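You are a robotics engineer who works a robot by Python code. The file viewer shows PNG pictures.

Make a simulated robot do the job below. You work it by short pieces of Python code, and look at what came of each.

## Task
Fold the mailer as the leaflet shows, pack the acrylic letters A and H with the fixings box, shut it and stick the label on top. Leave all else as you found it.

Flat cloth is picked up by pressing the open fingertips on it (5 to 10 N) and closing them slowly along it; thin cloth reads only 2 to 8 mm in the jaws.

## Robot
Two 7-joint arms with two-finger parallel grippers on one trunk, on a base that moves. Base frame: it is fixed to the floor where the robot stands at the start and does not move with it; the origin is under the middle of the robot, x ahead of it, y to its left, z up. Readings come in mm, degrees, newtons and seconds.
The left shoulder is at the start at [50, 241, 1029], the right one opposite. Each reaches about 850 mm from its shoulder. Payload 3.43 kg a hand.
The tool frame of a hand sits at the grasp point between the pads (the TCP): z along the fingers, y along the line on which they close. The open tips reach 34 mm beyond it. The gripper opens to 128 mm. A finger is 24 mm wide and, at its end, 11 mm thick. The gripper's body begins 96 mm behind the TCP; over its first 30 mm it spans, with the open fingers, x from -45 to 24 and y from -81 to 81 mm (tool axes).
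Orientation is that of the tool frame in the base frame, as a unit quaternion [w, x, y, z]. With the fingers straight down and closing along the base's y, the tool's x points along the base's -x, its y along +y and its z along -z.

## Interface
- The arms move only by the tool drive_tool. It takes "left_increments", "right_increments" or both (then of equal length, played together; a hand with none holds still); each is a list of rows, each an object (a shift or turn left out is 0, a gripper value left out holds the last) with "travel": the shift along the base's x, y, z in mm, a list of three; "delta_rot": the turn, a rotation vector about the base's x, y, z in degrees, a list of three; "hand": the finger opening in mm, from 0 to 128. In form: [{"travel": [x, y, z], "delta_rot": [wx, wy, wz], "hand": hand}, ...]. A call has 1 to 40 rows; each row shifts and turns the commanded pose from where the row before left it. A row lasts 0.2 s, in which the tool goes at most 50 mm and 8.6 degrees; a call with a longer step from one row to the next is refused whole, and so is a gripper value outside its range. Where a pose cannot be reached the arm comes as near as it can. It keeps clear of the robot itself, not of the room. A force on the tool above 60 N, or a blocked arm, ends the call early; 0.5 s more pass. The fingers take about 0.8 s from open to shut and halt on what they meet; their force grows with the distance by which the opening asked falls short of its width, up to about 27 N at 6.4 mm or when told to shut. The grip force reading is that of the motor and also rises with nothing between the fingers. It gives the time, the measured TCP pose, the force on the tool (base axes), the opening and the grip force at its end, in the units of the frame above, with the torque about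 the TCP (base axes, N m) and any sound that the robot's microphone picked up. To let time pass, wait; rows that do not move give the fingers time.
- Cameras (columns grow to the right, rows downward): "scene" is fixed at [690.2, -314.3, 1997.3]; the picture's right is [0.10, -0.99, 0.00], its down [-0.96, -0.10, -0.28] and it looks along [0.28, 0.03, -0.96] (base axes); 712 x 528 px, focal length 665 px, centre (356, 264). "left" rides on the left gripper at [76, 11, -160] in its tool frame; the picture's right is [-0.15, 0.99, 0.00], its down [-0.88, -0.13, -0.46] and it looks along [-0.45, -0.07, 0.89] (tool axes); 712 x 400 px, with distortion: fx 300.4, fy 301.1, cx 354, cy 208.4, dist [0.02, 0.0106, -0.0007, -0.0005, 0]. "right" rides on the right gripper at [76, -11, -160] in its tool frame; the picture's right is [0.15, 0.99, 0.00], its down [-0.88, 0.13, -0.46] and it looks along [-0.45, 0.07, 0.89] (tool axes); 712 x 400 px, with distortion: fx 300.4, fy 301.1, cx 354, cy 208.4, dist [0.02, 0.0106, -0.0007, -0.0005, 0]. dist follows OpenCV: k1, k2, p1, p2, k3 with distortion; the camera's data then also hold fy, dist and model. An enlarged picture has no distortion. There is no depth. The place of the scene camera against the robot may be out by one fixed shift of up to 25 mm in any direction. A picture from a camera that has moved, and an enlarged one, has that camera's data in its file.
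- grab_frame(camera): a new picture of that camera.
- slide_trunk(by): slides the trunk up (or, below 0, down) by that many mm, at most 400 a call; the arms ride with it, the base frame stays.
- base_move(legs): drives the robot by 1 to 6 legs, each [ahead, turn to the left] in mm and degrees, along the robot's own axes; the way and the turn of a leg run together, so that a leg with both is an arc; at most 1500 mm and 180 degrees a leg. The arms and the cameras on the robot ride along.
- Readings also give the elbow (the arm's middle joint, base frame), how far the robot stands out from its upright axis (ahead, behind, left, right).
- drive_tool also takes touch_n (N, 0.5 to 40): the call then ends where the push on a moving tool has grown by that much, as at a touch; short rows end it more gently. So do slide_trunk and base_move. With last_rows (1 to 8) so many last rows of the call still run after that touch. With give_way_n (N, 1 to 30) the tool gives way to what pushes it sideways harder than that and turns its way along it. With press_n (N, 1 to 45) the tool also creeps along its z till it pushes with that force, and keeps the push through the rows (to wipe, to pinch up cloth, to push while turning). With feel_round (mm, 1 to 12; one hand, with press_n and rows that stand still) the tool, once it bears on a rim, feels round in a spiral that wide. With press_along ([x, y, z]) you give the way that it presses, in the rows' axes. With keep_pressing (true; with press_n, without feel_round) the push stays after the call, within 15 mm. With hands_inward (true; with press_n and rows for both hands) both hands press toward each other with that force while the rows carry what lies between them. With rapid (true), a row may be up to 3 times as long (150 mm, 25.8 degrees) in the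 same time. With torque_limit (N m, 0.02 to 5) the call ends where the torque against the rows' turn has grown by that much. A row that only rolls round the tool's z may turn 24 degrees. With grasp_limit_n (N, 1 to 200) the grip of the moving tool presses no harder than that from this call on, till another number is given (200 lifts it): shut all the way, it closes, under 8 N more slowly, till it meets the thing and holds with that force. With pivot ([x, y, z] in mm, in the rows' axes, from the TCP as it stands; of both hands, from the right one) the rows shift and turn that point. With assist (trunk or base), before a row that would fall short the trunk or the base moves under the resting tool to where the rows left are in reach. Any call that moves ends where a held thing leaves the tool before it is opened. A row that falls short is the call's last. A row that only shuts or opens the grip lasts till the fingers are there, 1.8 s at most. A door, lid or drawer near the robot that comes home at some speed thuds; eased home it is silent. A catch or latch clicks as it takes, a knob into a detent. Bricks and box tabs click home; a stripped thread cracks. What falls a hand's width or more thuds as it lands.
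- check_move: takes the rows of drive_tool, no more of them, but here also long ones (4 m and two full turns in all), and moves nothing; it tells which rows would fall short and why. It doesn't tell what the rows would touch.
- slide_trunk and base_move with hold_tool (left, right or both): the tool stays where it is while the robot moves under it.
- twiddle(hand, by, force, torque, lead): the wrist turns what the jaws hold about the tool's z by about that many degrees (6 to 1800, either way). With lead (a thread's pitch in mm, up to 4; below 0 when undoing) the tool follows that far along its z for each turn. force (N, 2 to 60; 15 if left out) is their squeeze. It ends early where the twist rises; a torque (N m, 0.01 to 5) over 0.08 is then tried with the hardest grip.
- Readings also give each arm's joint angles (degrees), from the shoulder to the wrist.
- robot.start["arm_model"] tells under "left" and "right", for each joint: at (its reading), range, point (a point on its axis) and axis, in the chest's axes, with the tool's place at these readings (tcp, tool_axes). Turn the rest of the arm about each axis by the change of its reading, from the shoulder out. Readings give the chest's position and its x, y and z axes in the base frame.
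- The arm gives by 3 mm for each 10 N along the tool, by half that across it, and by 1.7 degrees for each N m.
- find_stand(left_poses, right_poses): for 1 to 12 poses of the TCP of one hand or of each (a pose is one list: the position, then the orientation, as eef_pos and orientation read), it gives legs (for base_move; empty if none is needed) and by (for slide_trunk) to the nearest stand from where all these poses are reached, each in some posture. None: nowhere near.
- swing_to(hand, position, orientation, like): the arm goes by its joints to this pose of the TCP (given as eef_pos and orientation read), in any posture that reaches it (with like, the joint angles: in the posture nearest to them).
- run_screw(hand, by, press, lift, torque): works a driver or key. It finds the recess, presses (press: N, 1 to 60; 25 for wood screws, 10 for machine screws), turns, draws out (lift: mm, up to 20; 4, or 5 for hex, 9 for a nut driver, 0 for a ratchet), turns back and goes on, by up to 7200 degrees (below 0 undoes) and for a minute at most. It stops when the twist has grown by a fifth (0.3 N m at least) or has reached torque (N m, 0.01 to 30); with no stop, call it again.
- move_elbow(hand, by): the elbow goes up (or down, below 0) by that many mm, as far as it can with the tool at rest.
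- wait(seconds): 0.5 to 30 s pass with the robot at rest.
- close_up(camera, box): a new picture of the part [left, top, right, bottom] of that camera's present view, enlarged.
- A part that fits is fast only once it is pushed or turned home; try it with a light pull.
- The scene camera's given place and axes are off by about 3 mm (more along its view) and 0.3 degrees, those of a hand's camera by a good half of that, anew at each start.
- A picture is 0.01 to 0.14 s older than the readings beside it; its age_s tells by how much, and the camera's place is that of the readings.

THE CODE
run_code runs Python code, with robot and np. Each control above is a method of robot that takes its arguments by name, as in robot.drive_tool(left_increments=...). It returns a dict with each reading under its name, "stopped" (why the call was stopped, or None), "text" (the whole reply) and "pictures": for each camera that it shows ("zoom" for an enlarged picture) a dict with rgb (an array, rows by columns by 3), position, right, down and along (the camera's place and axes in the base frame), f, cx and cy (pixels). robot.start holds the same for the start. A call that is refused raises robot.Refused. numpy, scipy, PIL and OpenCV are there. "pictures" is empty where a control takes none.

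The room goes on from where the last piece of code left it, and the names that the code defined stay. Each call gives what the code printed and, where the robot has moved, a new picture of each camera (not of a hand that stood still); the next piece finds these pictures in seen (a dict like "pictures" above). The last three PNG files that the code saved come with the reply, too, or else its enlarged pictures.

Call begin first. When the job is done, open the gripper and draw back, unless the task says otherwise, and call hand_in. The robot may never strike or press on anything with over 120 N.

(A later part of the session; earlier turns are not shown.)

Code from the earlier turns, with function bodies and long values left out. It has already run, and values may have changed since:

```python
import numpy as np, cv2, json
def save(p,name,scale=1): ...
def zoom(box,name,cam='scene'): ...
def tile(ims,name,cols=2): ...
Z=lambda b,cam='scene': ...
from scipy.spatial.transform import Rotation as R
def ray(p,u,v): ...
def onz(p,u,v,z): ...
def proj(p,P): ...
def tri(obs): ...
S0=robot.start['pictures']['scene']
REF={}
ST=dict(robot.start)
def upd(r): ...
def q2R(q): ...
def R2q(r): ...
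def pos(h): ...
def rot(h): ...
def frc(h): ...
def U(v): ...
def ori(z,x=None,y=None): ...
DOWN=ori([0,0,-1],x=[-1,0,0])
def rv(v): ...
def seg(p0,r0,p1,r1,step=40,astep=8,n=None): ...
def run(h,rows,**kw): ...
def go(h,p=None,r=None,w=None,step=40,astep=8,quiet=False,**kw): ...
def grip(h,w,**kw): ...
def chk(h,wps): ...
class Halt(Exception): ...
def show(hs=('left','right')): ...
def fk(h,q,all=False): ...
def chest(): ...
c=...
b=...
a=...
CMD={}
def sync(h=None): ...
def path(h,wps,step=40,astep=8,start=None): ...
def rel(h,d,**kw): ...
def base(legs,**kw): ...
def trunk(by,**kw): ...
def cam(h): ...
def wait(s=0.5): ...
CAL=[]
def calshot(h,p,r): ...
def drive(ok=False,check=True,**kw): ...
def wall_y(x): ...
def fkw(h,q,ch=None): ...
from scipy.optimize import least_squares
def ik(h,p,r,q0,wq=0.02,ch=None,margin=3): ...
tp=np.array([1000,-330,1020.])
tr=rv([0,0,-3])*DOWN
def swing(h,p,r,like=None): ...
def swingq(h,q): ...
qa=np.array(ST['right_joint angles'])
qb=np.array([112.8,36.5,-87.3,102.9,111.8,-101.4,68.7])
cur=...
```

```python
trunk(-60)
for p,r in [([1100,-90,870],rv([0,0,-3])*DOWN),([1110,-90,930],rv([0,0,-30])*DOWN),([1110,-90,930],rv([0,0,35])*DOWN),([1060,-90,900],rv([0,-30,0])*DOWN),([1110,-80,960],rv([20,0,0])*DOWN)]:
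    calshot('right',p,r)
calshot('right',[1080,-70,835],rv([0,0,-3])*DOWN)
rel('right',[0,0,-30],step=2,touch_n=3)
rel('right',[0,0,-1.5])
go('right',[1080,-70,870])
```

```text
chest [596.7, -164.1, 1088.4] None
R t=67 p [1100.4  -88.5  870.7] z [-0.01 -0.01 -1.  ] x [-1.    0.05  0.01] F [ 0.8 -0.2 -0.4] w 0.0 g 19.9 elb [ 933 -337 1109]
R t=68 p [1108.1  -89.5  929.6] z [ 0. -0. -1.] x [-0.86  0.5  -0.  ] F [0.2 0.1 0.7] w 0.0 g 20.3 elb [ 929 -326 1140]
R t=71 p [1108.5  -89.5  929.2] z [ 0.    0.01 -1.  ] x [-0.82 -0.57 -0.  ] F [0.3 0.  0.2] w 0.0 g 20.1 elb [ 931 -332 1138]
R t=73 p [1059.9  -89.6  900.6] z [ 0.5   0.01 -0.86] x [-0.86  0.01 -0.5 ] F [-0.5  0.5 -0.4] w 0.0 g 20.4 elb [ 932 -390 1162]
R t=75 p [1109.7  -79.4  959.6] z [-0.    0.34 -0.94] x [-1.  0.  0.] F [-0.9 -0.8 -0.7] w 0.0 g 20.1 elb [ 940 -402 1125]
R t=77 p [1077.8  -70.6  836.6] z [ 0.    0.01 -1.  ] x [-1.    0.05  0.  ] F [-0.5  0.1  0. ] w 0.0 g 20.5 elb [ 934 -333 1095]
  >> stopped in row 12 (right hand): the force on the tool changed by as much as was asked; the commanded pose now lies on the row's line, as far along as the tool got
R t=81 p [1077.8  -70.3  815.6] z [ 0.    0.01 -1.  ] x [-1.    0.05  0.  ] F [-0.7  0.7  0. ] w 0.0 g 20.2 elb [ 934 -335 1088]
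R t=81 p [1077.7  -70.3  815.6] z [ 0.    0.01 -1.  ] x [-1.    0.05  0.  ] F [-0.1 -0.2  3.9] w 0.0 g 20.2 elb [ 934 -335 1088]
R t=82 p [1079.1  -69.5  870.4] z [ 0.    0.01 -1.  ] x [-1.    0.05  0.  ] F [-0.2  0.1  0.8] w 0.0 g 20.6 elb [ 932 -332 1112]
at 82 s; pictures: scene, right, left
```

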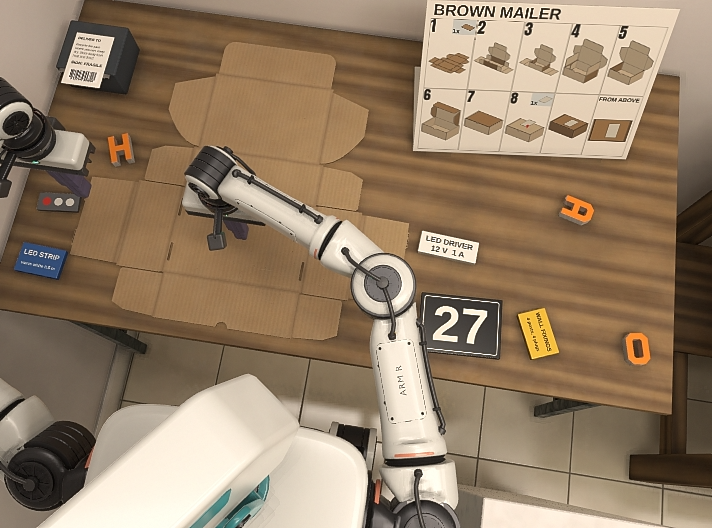

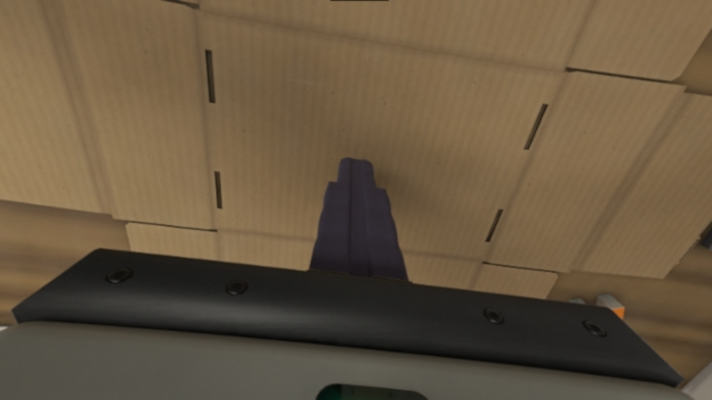

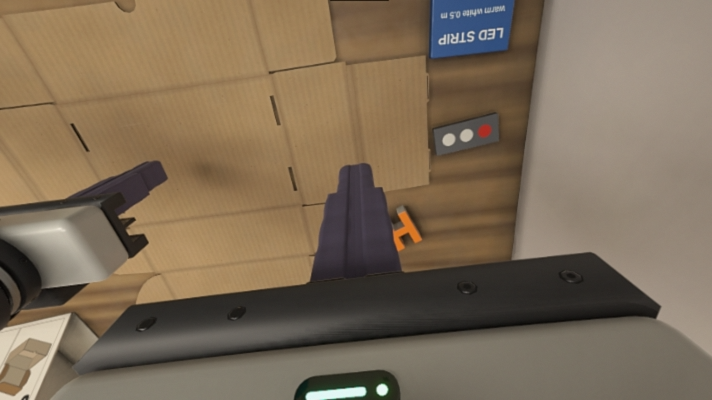

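```python
ZT=782.5
SL=np.array([[1036,-175.5,ZT],[1126,-181,ZT],[1049,74,ZT],[1139,69,ZT]])
def findslot(p,P,rad=28):
    # rectify a patch around P, find the dark bar's centroid
    g=np.arange(-rad,rad,0.25); X,Y=np.meshgrid(g,g[(g>-14)&(g<14)],indexing='ij')
    W=np.stack([P[0]+X.ravel(),P[1]+Y.ravel(),np.full(X.size,P[2])],1)
    uv=proj(p,W).astype(np.float32); H,Wd=p['rgb'].shape[:2]
    if uv[:,0].min()<0 or uv[:,1].min()<-15 or uv[:,0].max()>Wd or uv[:,1].max()>H: return None
    im=cv2.remap(p['rgb'][:,:,0].astype(np.float32),uv[:,0].reshape(X.shape),uv[:,1].reshape(X.shape),cv2.INTER_LINEAR,borderMode=cv2.BORDER_REPLICATE)
    med=np.median(im); m=(im<med-0.45*(med-im.min())).astype(np.uint8)
    n,lab,st,ce=cv2.connectedComponentsWithStats(m)
    for k in range(1,n):
        if 31<st[k,3]*0.25<39 and st[k,2]*0.25<10 and med-im.min()>25:
            c=np.array([P[0]+X[lab==k].mean(),P[1]+Y[lab==k].mean(),P[2]]); return proj(p,c)[0],c
    return None
OBS=[]
for i,(h,p,tp_,tr_) in enumerate(CAL):
    out=[]
    for j in range(4):
        f=findslot(p,SL[j])
        if f is not None: OBS.append((i,j,f[0])); out.append((j,np.round(f[1][:2]-SL[j][:2],1).tolist()))
    print(i,h,out)
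CC={'left':np.zeros(6),'right':np.zeros(6)}
def corr(p,c):
    B=np.stack([p['right'],p['down'],p['along']],1); B2=B@R.from_rotvec(np.radians(c[3:])).as_matrix()
    q=dict(p); q['position']=np.array(p['position'])+B@c[:3]; q['right'],q['down'],q['along']=B2.T; return q
def res(x):
    P=np.c_[x[:8].reshape(4,2),np.full(4,ZT)]; cc={'left':x[8:14],'right':x[14:20]}
    o=[proj(corr(CAL[i][1],cc[CAL[i][0]]),P[j])[0]-uv for i,j,uv in OBS]
    return np.r_[np.concatenate(o),x[8:11]/3,x[11:14]/.3,x[14:17]/3,x[17:20]/.3]
s=least_squares(res,np.r_[SL[:,:2].ravel(),np.zeros(12)],loss='soft_l1')
print(s.x[:8].reshape(4,2)); print(np.round(s.x[8:14],2).tolist(),np.round(s.x[14:],2).tolist(),np.sqrt((s.fun[:-12]**2).mean()))
```

```text
0 left [(0, [-0.2, -0.9]), (1, [0.8, -0.6]), (2, [0.4, 0.7]), (3, [1.7, 0.7])]
1 left [(0, [1.3, -2.5]), (1, [2.3, -2.2]), (3, [3.0, -0.9])]
2 left [(1, [0.6, -1.0]), (2, [0.6, -0.5]), (3, [1.3, -0.5])]
3 left [(0, [-0.8, -3.8])]
4 left [(0, [0.6, -2.4]), (1, [1.7, -2.2]), (3, [2.3, -0.4])]
5 left [(0, [-2.3, -1.6]), (1, [-1.6, -1.2]), (3, [-0.3, -0.4])]
6 right [(0, [-6.3, -2.4]), (1, [-3.2, -2.0]), (2, [-5.9, 4.3]), (3, [-2.9, 4.3])]
7 right [(0, [-7.7, -2.8]), (1, [-4.9, -2.3]), (2, [-7.9, 4.4]), (3, [-4.9, 4.2])]
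8 right [(0, [-7.3, -4.9]), (1, [-4.1, -4.5]), (2, [-7.7, 1.9]), (3, [-4.2, 1.8])]
9 right []
10 right [(0, [-8.7, -1.4]), (1, [-5.8, -1.0])]
11 right [(0, [-7.2, -0.3]), (1, [-3.7, 0.0]), (2, [-7.0, 6.5]), (3, [-3.7, 6.5])]
12 right [(0, [-6.5, -4.1]), (1, [-3.8, -3.3]), (2, [-6.3, 4.1]), (3, [-2.6, 4.0])]
13 right [(0, [-7.3, -2.9]), (1, [-5.0, -2.3]), (3, [-3.7, 4.1])]
14 right [(1, [-4.2, -6.6]), (2, [-6.6, 1.3]), (3, [-2.5, 1.1])]
15 right [(1, [-4.8, -5.1]), (2, [-6.7, 0.2]), (3, [-4.8, 0.3])]
16 right [(1, [-4.8, -6.4]), (2, [-7.2, -0.8]), (3, [-3.9, -0.9])]
17 right [(0, [-6.4, -6.4]), (1, [-3.6, -6.0]), (2, [-5.8, 1.7]), (3, [-2.1, 1.5])]
[[1033.4 -178.8]
 [1125.2 -184.4]
 [1047.4   74.7]
 [1139.6   69.5]]
[-1.31, -1.4, -3.59, -0.16, -0.0, 0.11] [0.77, 1.71, 5.1, -0.19, -0.13, 0.07] 0.7612640462473347
at 82 s; pictures: none, as the robot has not moved
```

```python
CC['left']=s.x[8:14].copy(); CC['right']=s.x[14:20].copy(); SL[:,:2]=s.x[:8].reshape(4,2)
so=[]
for k in('bl','br','bl2','br2','full'):
    for j in range(4):
        f=findslot(REF[k],SL[j]+[-19,0,0])
        if f is not None: so.append((k,j,f[0])); print(k,j,f[1]-SL[j])
def shiftcam(p,d): q=dict(p); q['position']=np.array(p['position'])+d; return q
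s2=least_squares(lambda d: np.r_[np.concatenate([proj(shiftcam(REF[k],d),SL[j])[0]-uv for k,j,uv in so]),d/15],np.zeros(3)); print(s2.x,s2.fun)
SD=s2.x
def fix(p,name): return shiftcam(p,SD) if name=='scene' else corr(p,CC[name])
def cam(h): return fix(robot.grab_frame(camera=h)['pictures'][h],h)
def ZZ(h,box): return fix(robot.close_up(camera=h,box=box)['pictures']['zoom'],h)
C0=SL.mean(0); ang=np.degrees(np.arctan2(-((SL[2]+SL[3]-SL[0]-SL[1])[0]),(SL[2]+SL[3]-SL[0]-SL[1])[1])); print(C0,ang)
def rect(p,C,ang,xr,yr,z,sc=2,grid=50):
    xs=np.arange(xr[1],xr[0],-1/sc); ys=np.arange(yr[1],yr[0],-1/sc); X,Y=np.meshgrid(xs,ys,indexing='ij')
    W=rv([0,0,ang]).apply(np.stack([X.ravel(),Y.ravel(),0*X.ravel()],1))+[C[0],C[1],z]
    uv=proj(p,W).astype(np.float32); im=cv2.remap(p['rgb'],uv[:,0].reshape(X.shape),uv[:,1].reshape(X.shape),cv2.INTER_CUBIC)
    if grid:
        for x in np.arange(np.ceil(xr[0]/grid)*grid,xr[1],grid):
            v=int((xr[1]-x)*sc); cv2.line(im,(0,v),(12,v),(0,255,0),1); cv2.putText(im,'%d'%x,(14,v+4),0,0.4,(0,255,0))
            for y in np.arange(np.ceil(yr[0]/grid)*grid,yr[1],grid):
                cv2.drawMarker(im,(int((yr[1]-y)*sc),v),(0,255,255),cv2.MARKER_CROSS,5)
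        for y in np.arange(np.ceil(yr[0]/grid)*grid,yr[1],grid):
            u=int((yr[1]-y)*sc); cv2.line(im,(u,0),(u,12),(0,255,0),1); cv2.putText(im,'%d'%y,(u-10,24),0,0.4,(0,255,0))
    return im
save(rect(fix(REF['full'],'scene'),C0,ang,(-220,460),(-350,350),ZT),'a.png')
save(rect(fix(S0,'scene'),C0,ang,(-260,520),(-860,480),ZT,sc=1,grid=100),'b.png')
```

```text
bl 2 [-18.7   2.9   0. ]
bl 3 [-18.2   3.    0. ]
br 1 [-17.8   2.    0. ]
bl2 2 [-18.7   3.    0. ]
br2 0 [-15.4   1.4   0. ]
full 0 [-18.   2.   0.]
full 1 [-17.4   2.5   0. ]
full 2 [-18.2   3.4   0. ]
full 3 [-17.9   3.4   0. ]
[19.1 -1.5 -4.4] [ 0.4 -1.9  0.4 -1.4  0.3 -0.5  0.4 -1.8 -2.   5.5  0.1 -0.1  0.4  0.2  0.5 -0.2  0.5 -0.2  1.3 -0.1 -0.3]
[1086.4  -54.7  782.5] -3.1927392628545777
at 82 s; pictures: a.png, b.png
```

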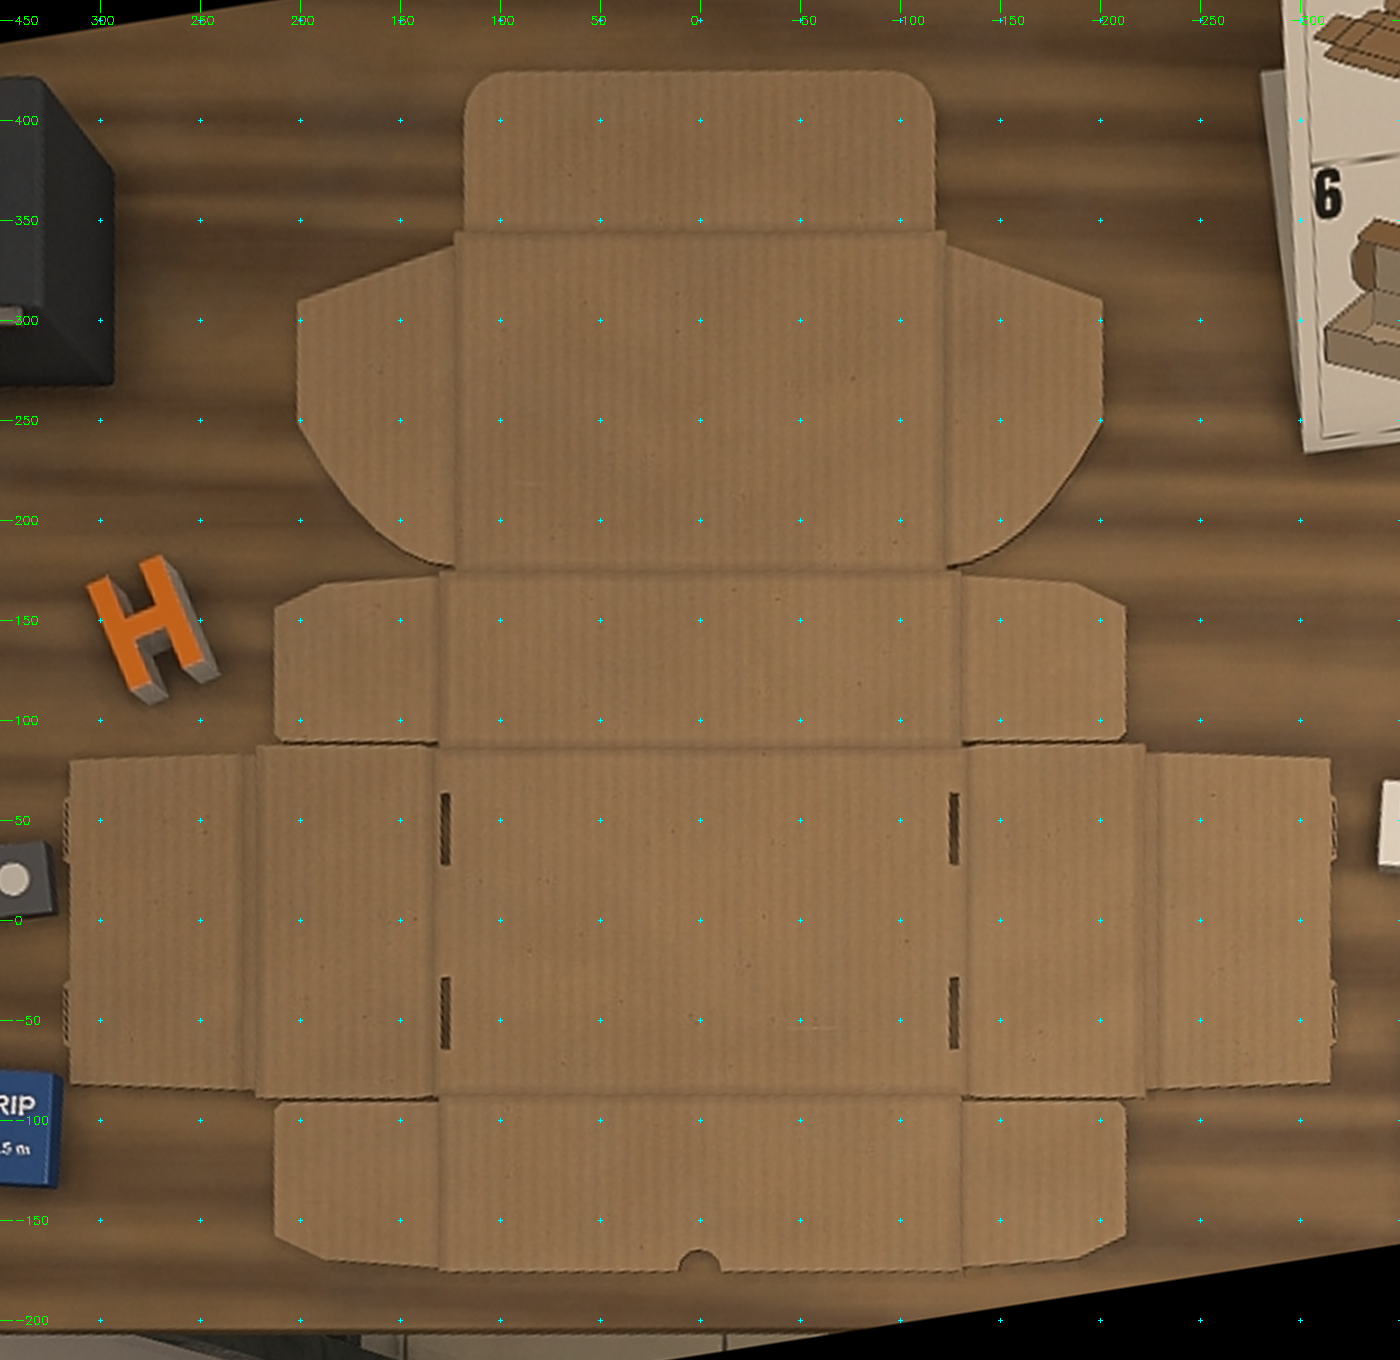

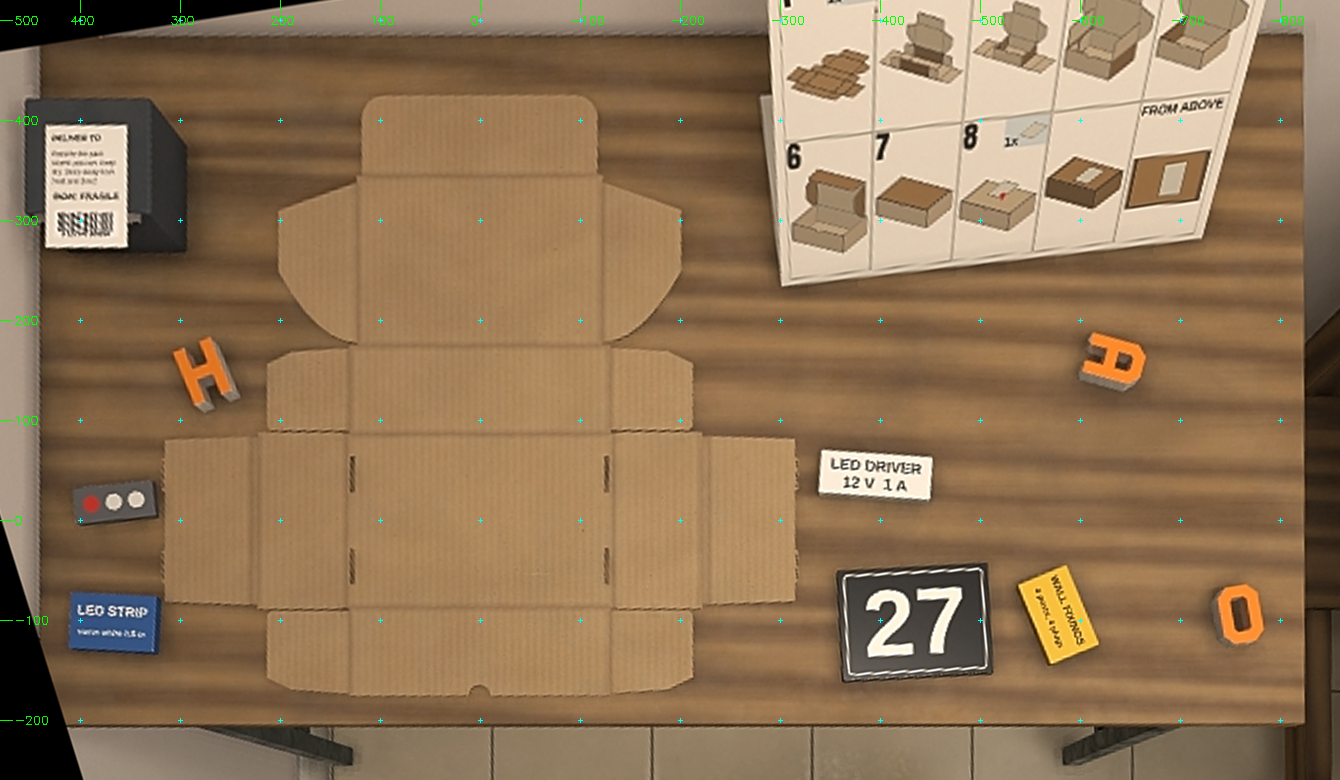

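```python
TA=-3.19; TR=rv([0,0,TA]); TC=np.array([1086.4,-54.7,0.]); ZT=782.0
def W(u,v,z): return TC+TR.apply([u,v,0])+[0,0,ZT+z]      # table frame -> base (z above the blank's top)
def Wi(P): d=TR.inv().apply(np.array(P,float)-TC); d[...,2]-=ZT; return d
def O(z,x=None,y=None): return TR*ori(z,x,y)
def tip(h): return pos(h)+34*rot(h).as_matrix()[:,2]
def show(hs=('left','right')):
    if isinstance(hs,str): hs=[hs]
    for h in hs:
        m=(TR.inv()*rot(h)).as_matrix()
        print(h[0].upper(),'t=%.0f'%ST['t'],'tip',Wi(tip(h)),'z',np.array2string(m[:,2],precision=2),'x',np.array2string(m[:,0],precision=2),'F',TR.inv().apply(frc(h)),'w',ST[h+'_gripper_width'],'g',ST[h+'_finger_force'],'elb',np.round(Wi(ST[h+'_elbow'])).astype(int),'q',np.round(ST[h+'_joint angles']).astype(int).tolist())
def T2P(t,r): return W(*t)-34*r.as_matrix()[:,2]
def gt(h,t,r=None,**kw):
    r=CMD[h][1] if r is None else r
    return go(h,T2P(t,r),r,**kw)
D0=O([0,0,-1],x=[-1,0,0])
gt('right',[0,-60,150],D0,w=30)
gt('left',[0,150,100],D0)
Lp=cam('left'); uv=proj(Lp,tip('right'))[0]; print(uv)
a=ZZ('left',[uv[0]-80,uv[1]-45,uv[0]+80,uv[1]+45])
Rp=cam('right'); uv=proj(Rp,tip('left'))[0]; print(uv)
b=ZZ('right',[uv[0]-80,uv[1]-45,uv[0]+80,uv[1]+45])
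c=ZZ('left',[296,140,416,208]); d=ZZ('right',[276,130,436,220])
tile([a['rgb'],b['rgb'],c['rgb'],d['rgb']],'a.png')
```

```text
R t=83 tip [  0.3 -61.7 153.7] z [-0. -0. -1.] x [-1. -0.  0.] F [ 0.3 -0.6  0.1] w 30.2 g 0.0 elb [-138 -323  380] q [105, -6, -88, 59, 102, -97, 66]
L t=84 tip [  0.3 150.9 101.2] z [-0.    0.01 -1.  ] x [-1.  0.  0.] F [ 1.1 -0.1  0.5] w 0.1 g 20.2 elb [-234  339  352] q [105, 52, -98, 95, 99, -93, 42]
[-19.1 268.7]
Traceback (most recent call last):
  File "code25", line 19, in <module>
    a=ZZ('left',[uv[0]-80,uv[1]-45,uv[0]+80,uv[1]+45])
  File "code24", line 12, in ZZ
    def ZZ(h,box): return fix(robot.close_up(camera=h,box=box)['pictures']['zoom'],h)
                              ~~~~~~~~~~~~~~^^^^^^^^^^^^^^^^^^
Refused: -99.08291042464884 is not a number from 0 to 712
at 84 s; pictures: scene, right, left
```

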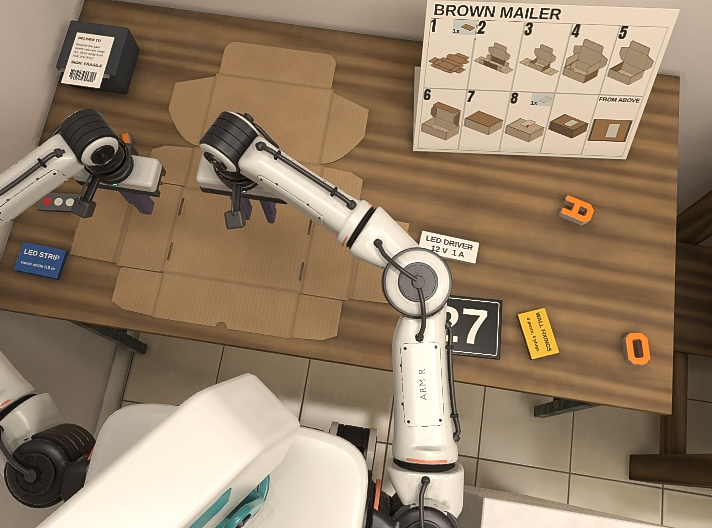

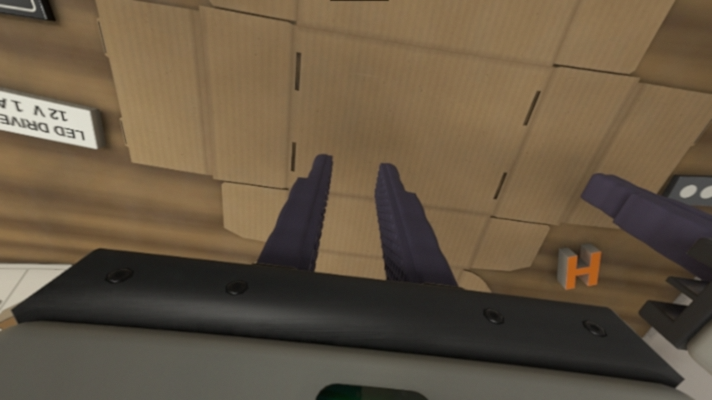

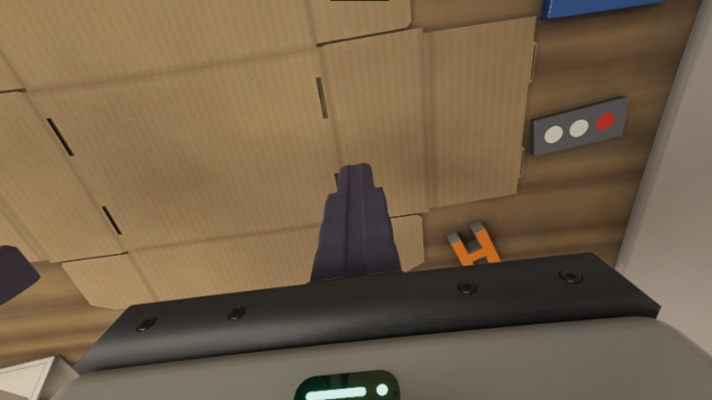

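```python
def zat(h,P,hw=80):
    p=cam(h); uv=proj(p,P)[0]; H,Wd=p['rgb'].shape[:2]; hh=hw*H/Wd
    u=float(np.clip(uv[0],hw,Wd-hw)); v=float(np.clip(uv[1],hh,H-hh))
    return ZZ(h,[u-hw,v-hh,u+hw,v+hh])
gt('right',[-20,-60,40],D0,w=30)
gt('left',[0,150,150],D0)
a=zat('left',tip('right')+[0,0,30],80)
b=zat('left',tip('right')+[0,0,130],150)
c=ZZ('left',[296,140,416,208]); d=ZZ('right',[276,130,436,220])
tile([a['rgb'],b['rgb'],c['rgb'],d['rgb']],'a.png')
```

```text
R t=86 tip [-18.8 -61.5  42.6] z [ 0. -0. -1.] x [-1.  0. -0.] F [-0.9  0.5 -0.2] w 30.2 g 0.1 elb [-128 -340  331] q [96, -3, -96, 70, 98, -86, 73]
L t=86 tip [  0.3 150.2 150.4] z [-0.  0. -1.] x [-1.  0.  0.] F [0.8 0.  0.8] w 0.1 g 19.7 elb [-233  334  369] q [109, 51, -95, 93, 102, -99, 42]
at 86 s; pictures: scene, right, left, a.png
```

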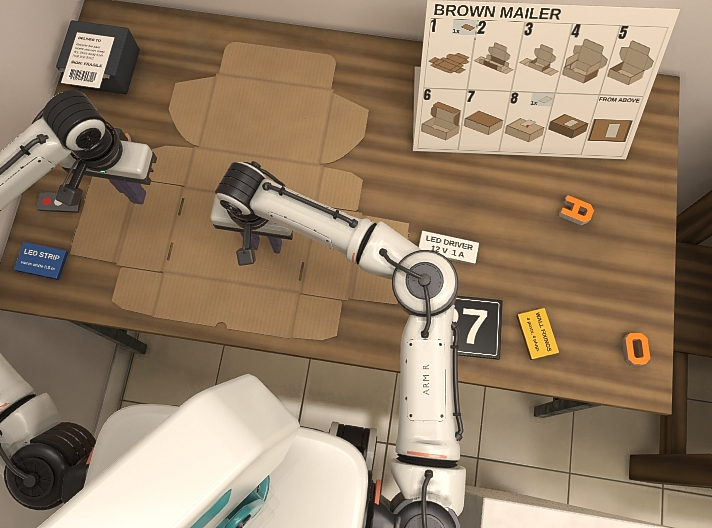

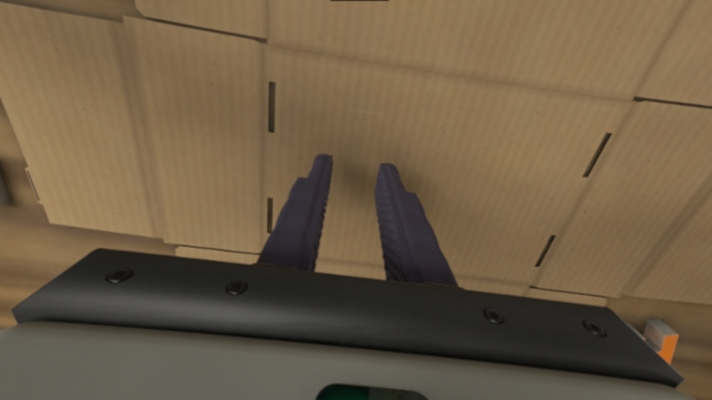

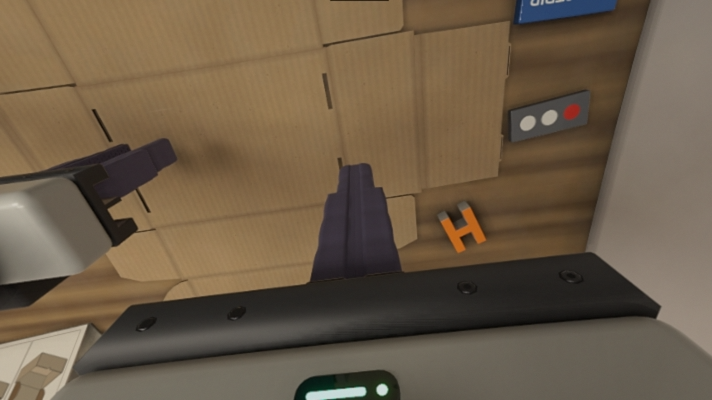

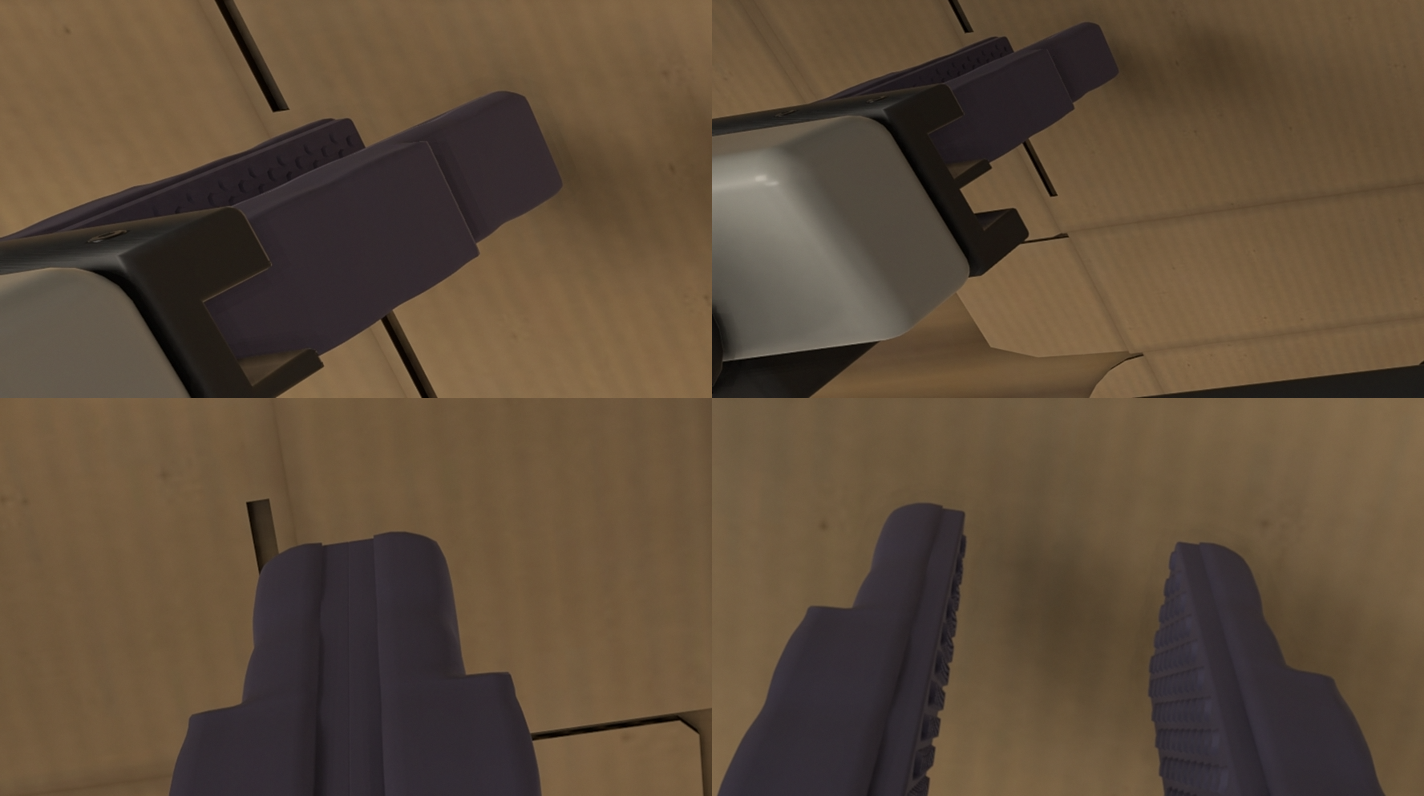

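```python
def tl(ax,deg): # rotation about a table axis
    return rv(TR.apply({'u':[1,0,0],'v':[0,1,0],'z':[0,0,1]}[ax])*deg)
RV=O([0,0,-1],x=[0,-1,0])   # right hand, closing along u, camera outward
LV=O([0,0,-1],x=[0,1,0])    # left hand, closing along u, camera outward
gt('right',[-60,-110,80],D0,w=128)
gt('right',[-118,-70,50],tl('v',-2)*RV)
gt('left',[0,110,80],LV,w=110)
gt('left',[0,60,15],tl('u',-15)*LV)
```

```text
R t=87 tip [ -59.4 -111.2   82.6] z [ 0.   -0.01 -1.  ] x [-1.  0. -0.] F [ 0.6 -0.1 -0.2] w 127.7 g 0.0 elb [-130 -402  359] q [100, 8, -94, 89, 100, -88, 81]
R t=90 tip [-117.   -69.1   49.6] z [ 0.04  0.   -1.  ] x [ 0. -1. -0.] F [-0.2 -0.7 -0.1] w 127.7 g 0.0 elb [-125 -371  339] q [96, 2, -93, 97, 93, -86, 4]
L t=93 tip [ -0.1 109.2  80.5] z [ 0.  0. -1.] x [0. 1. 0.] F [ 0.1 -0.9  0. ] w 109.7 g 0.0 elb [-213  321  337] q [99, 48, -94, 97, 96, -92, -41]
L t=94 tip [-0.7 59.5 15.6] z [ 0.   -0.26 -0.97] x [ 0.    0.97 -0.26] F [-0.4 -0.5 -0.1] w 109.7 g 0.1 elb [-223  335  297] q [86, 51, -91, 97, 97, -75, -45]
at 94 s; pictures: scene, right, left
```

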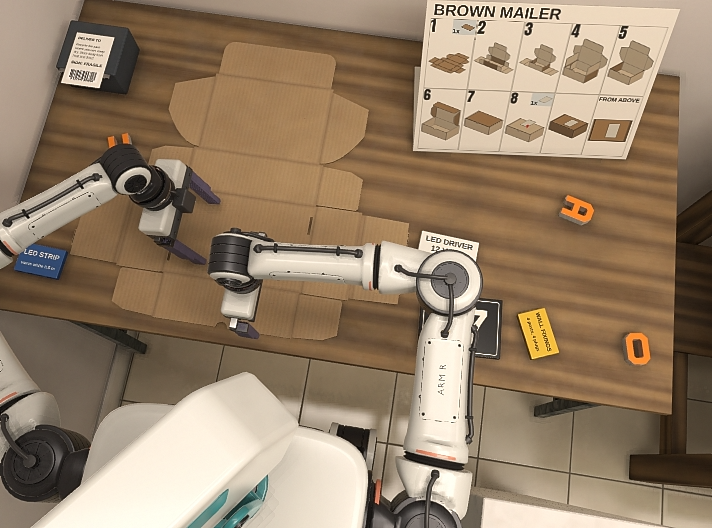

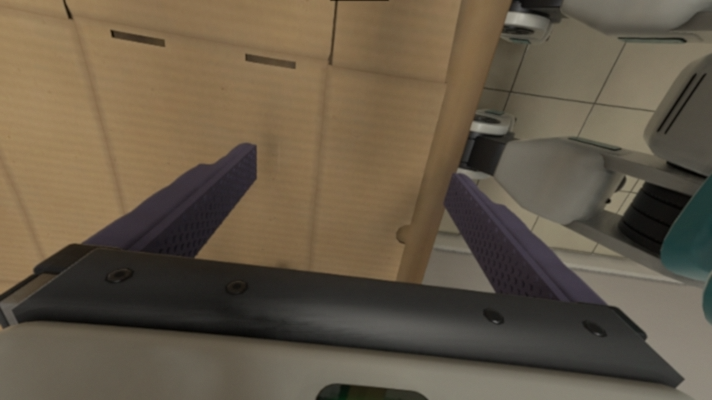

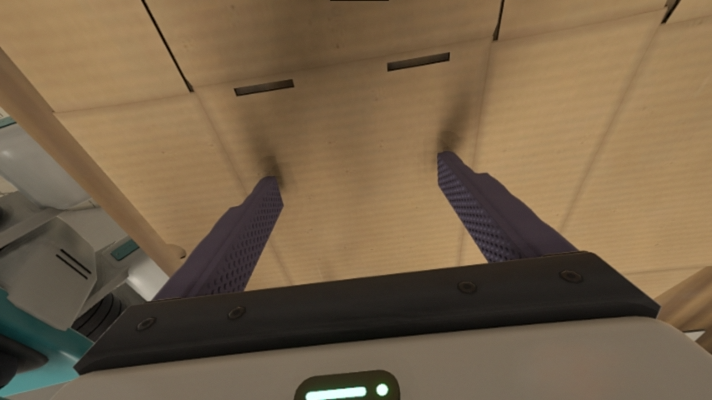

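```python
def relT(h,d,**kw): return rel(h,TR.apply(d),**kw)
def hold(h,n=12):
    relT(h,[0,0,-30],step=3,touch_n=2,quiet=True)
    run(h,[{}]*5,press_n=n,press_along=[0,0,-1],keep_pressing=True); show(h)
hold('left')
gt('right',[-119,-60,10])
relT('right',[0,0,-20],step=2,touch_n=2)
relT('right',[12,0,0],step=1,touch_n=2.5)
show()
save(zat('right',W(-176,-70,0),60),'a.png')
```

```text
>> stopped in row 6 (left hand): the force on the tool changed by as much as was asked; the commanded pose now lies on the row's line, as far along as the tool got
L t=97 tip [ 1.4 58.9  4.4] z [ 0.   -0.26 -0.97] x [ 0.    0.97 -0.26] F [-1.2  0.2 11.5] w 110.0 g 0.5 elb [-221  332  292] q [84, 50, -91, 96, 96, -74, -46]
R t=98 tip [-117.5  -59.    10.5] z [ 0.04  0.   -1.  ] x [-0. -1. -0.] F [ 0.3 -0.1  0.4] w 127.7 g 0.0 elb [-122 -358  319] q [91, 0, -97, 95, 88, -83, 5]
  >> stopped in row 7 (right hand): the force on the tool changed by as much as was asked; the commanded pose now lies on the row's line, as far along as the tool got
R t=100 tip [-117.6  -60.6    0.6] z [ 0.04  0.   -1.  ] x [-0. -1. -0.] F [ 0.  -0.3  0.6] w 127.7 g 0.0 elb [-123 -358  315] q [90, 0, -98, 95, 87, -82, 5]
  >> stopped in row 11 (right hand): the force on the tool changed by as much as was asked; the commanded pose now lies on the row's line, as far along as the tool got
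R t=102 tip [-109.7  -59.6    1.7] z [ 0.04  0.   -1.  ] x [-0. -1. -0.] F [-2.1 -0.7  0.4] w 127.7 g 0.0 elb [-123 -354  314] q [90, 0, -98, 93, 88, -82, 4]
L t=102 tip [ 1.5 58.9  4.5] z [ 0.   -0.26 -0.97] x [ 0.    0.97 -0.26] F [-1.6  0.8 10.9] w 110.0 g 0.2 elb [-223  332  294] q [84, 50, -91, 96, 96, -74, -46]
R t=102 tip [-109.7  -59.6    1.7] z [ 0.04  0.   -1.  ] x [-0. -1. -0.] F [-2.1 -0.7  0.4] w 127.7 g 0.0 elb [-123 -354  314] q [90, 0, -98, 93, 88, -82, 4]
at 102 s; pictures: scene, right, left, a.png
```

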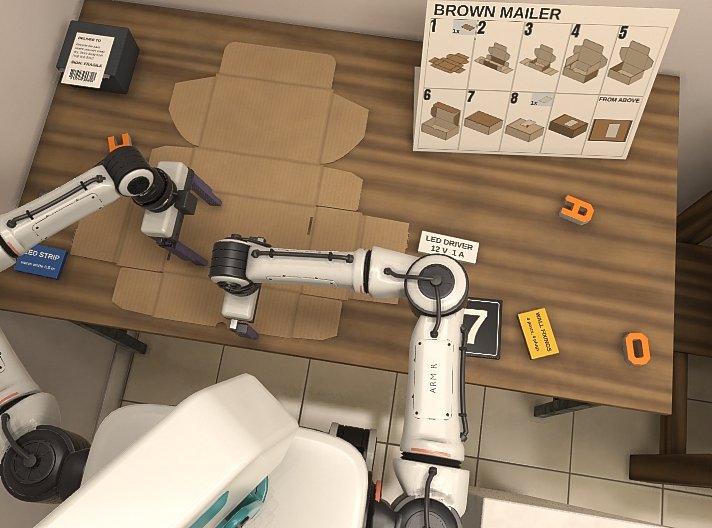

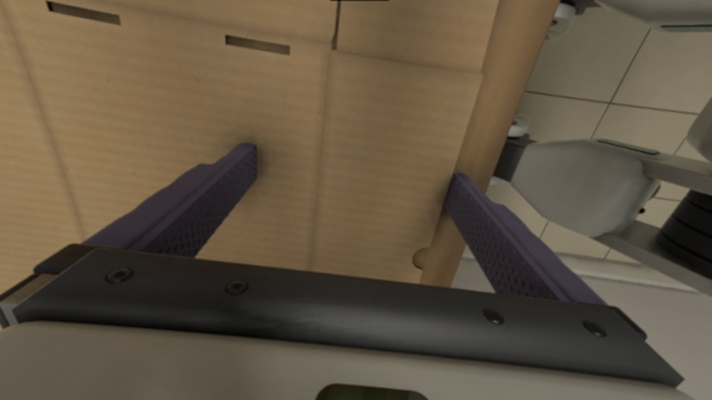

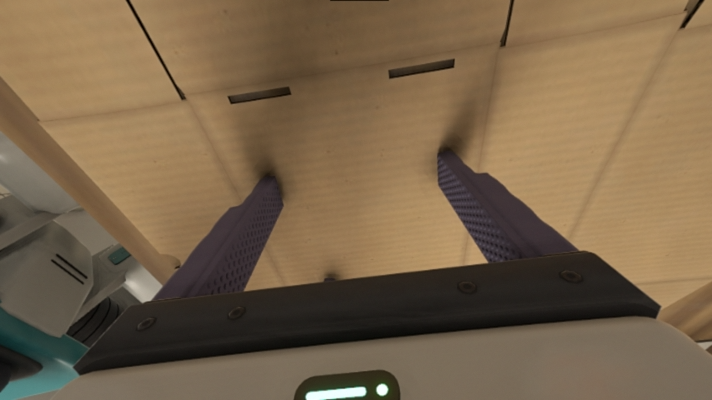

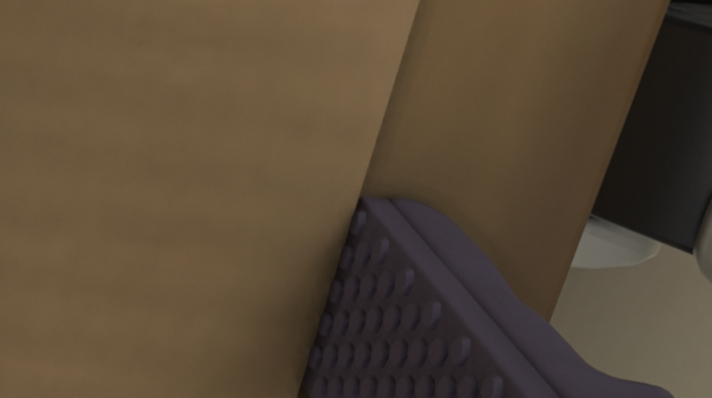

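```python
def arcrows(e,Rr,a0,a1,da=2.0):
    # e: table-frame unit vector from hinge to the free edge when flat
    n=max(1,int(np.ceil(abs(a1-a0)/da))); A=np.radians(np.linspace(a0,a1,n+1)); e=np.array(e,float)
    P=Rr*(np.cos(A)[:,None]*e+np.sin(A)[:,None]*np.array([0,0,1.]))
    return [dict(travel=TR.apply(d).tolist()) for d in np.diff(P,axis=0)]
run('right',[{}]*3+arcrows([-1,0,0],88,0,25,1.5),press_n=4,press_along=TR.apply([1,0,0]).tolist()); show()
```

```text
L t=107 tip [ 2.1 59.1  4.7] z [ 0.   -0.26 -0.97] x [ 0.    0.97 -0.26] F [ 0.6  1.2 13. ] w 110.0 g 0.1 elb [-218  329  291] q [84, 50, -91, 96, 96, -74, -46]
R t=107 tip [-79.5 -60.   38.6] z [ 0.04  0.   -1.  ] x [-0. -1. -0.] F [0.7 0.3 0.6] w 127.7 g 0.0 elb [-121 -357  326] q [93, 0, -94, 87, 91, -86, -2]
at 107 s; pictures: scene, right
```

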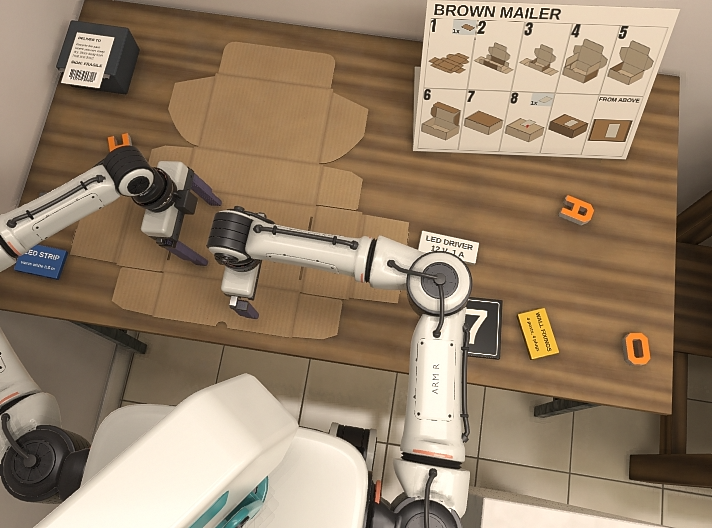

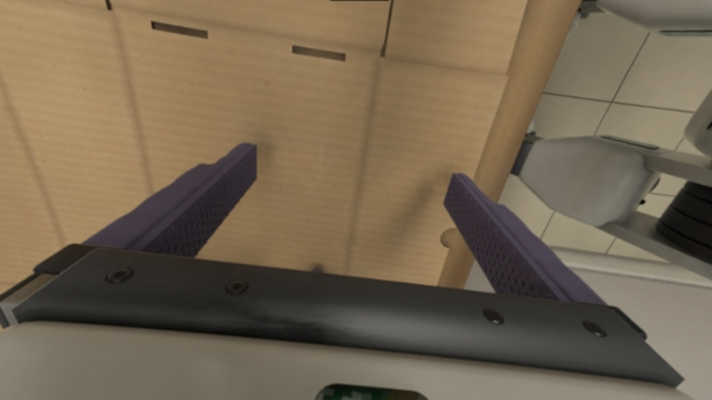

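```python
BX=dict(u=0.,v=0.,a=0.)
ANG={k:0. for k in 'F FL FR B BL BR L1 L2 L3 R1 R2 R3 LID DL DR T'.split()}
def Hm(p,ax,deg):
    M=np.eye(4); Rm=R.from_rotvec(U(ax)*np.radians(deg)).as_matrix(); p=np.array(p,float); M[:3,:3]=Rm; M[:3,3]=p-Rm@p; return M
def mir(P,s): return [(u,s*v) for u,v in P]
def panels(A=None,bx=None):
    A={**ANG,**(A or {})}; bx=bx or BX
    M0=Hm([0,0,0],[0,0,1],bx['a']); M0[:2,3]=[bx['u'],bx['v']]
    o={}; o['base']=(M0,[(-87,-134),(87,-134),(87,134),(-87,134)])
    MF=M0@Hm([-87,0,0],[0,1,0],A['F']); o['F']=(MF,[(-87,-131),(-175.5,-131),(-175.5,131),(-87,131)])
    MB=M0@Hm([87,0,0],[0,-1,0],A['B']); o['B']=(MB,[(87,-131),(175,-131),(175,131),(87,131)])
    ML=MB@Hm([175,0,0],[0,-1,0],A['LID']); o['LID']=(ML,[(175,-123),(344,-123),(344,123),(175,123)])
    o['T']=(ML@Hm([344,0,0],[0,-1,0],A['T']),[(344,-118),(405,-118),(419,-112),(425,-98),(425,98),(419,112),(405,118),(344,118)])
    for s,n in((1,'L'),(-1,'R')):
        ear=[(91,131),(90,209),(94,213),(157,213),(168,189),(173,131)]
        o['F'+n]=(MF@Hm([0,131*s,0],[s,0,0],A['F'+n]),mir([(-u,v) for u,v in ear],s))
        o['B'+n]=(MB@Hm([0,131*s,0],[s,0,0],A['B'+n]),mir(ear,s))
        M1=M0@Hm([0,134*s,0],[s,0,0],A[n+'1']); o[n+'1']=(M1,mir([(-88,134),(88,134),(88,222),(-88,222)],s))
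        M2=M1@Hm([0,222*s,0],[s,0,0],A[n+'2']); o[n+'2']=(M2,mir([(-84,222),(84,222),(84,229),(-84,229)],s))
        M3=M2@Hm([0,229*s,0],[s,0,0],A[n+'3']); o[n+'3']=(M3,mir([(-84,229),(84,229),(81,315),(-81,315)],s))
        o['D'+n]=(ML@Hm([0,123*s,0],[s,0,0],A['D'+n]),mir([(177,123),(181,139),(195,160),(220,183),(248,202),(310,202),(338,123)],s))
        for k in(-1,1): o['slot%s%d'%(n,k)]=(M0,mir([(k*28,124.5),(k*64,124.5),(k*64,129.5),(k*28,129.5)],s))
    return o
def pp(name,u,v,A=None,bx=None,w=0): return (panels(A,bx)[name][0]@[u,v,w,1])[:3]
def Wn(P): P=np.atleast_2d(P); return TC+TR.apply(P)+[0,0,ZT]
def overlay(p,A=None,bx=None,only=None,sc=2):
    im=cv2.resize(p['rgb'],None,fx=sc,fy=sc,interpolation=cv2.INTER_CUBIC)
    for k,(M,poly) in panels(A,bx).items():
        if only and k not in only: continue
        P=np.array([(M@[u,v,0,1])[:3] for u,v in poly+poly[:1]]); P=np.concatenate([np.linspace(a,b,8) for a,b in zip(P[:-1],P[1:])]); Pw=Wn(P)
        dep=(Pw-p['position'])@p['along']; uv=proj(p,Pw); okk=(dep>30)&(np.linalg.norm(Pw-p['position'],axis=1)<dep*2.2)
        for i in range(len(uv)-1):
            if okk[i] and okk[i+1]: cv2.line(im,tuple(int(x) for x in (uv[i]+.5)*sc*4-2),tuple(int(x) for x in (uv[i+1]+.5)*sc*4-2),(0,255,255),1,cv2.LINE_AA,2)
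    return im
def locate(ps,verbose=True):
    loc=np.array([[-46,-127],[46,-127],[-46,127],[46,127.]]); got=[]
    for p in ps:
        for j in range(4):
            P=Wn(pp('base',*loc[j]))[0]; P[2]=782.5
            f=findslot(p,P)
            if f is not None: got.append((j,Wi(f[1])[:2]))
    if verbose: print([(j,np.round(g-loc[j],1).tolist()) for j,g in got])
    if len({j for j,g in got})>=2:
        s=least_squares(lambda x: np.concatenate([rv([0,0,x[2]]).apply([*loc[j],0])[:2]+x[:2]-g for j,g in got]),[0,0,0]); BX.update(u=s.x[0],v=s.x[1],a=s.x[2]); print('box',np.round(s.x,2).tolist())
locate([cam('left'),cam('right')])
tile([overlay(cam('left')),overlay(cam('right'))],'a.png',1)
```

```text
[(2, [2.8, 0.2]), (3, [0.0, 0.8]), (0, [-0.1, 0.4]), (1, [-0.4, 0.8])]
box [0.58, 0.55, -0.3]
at 107 s; pictures: a.png
```

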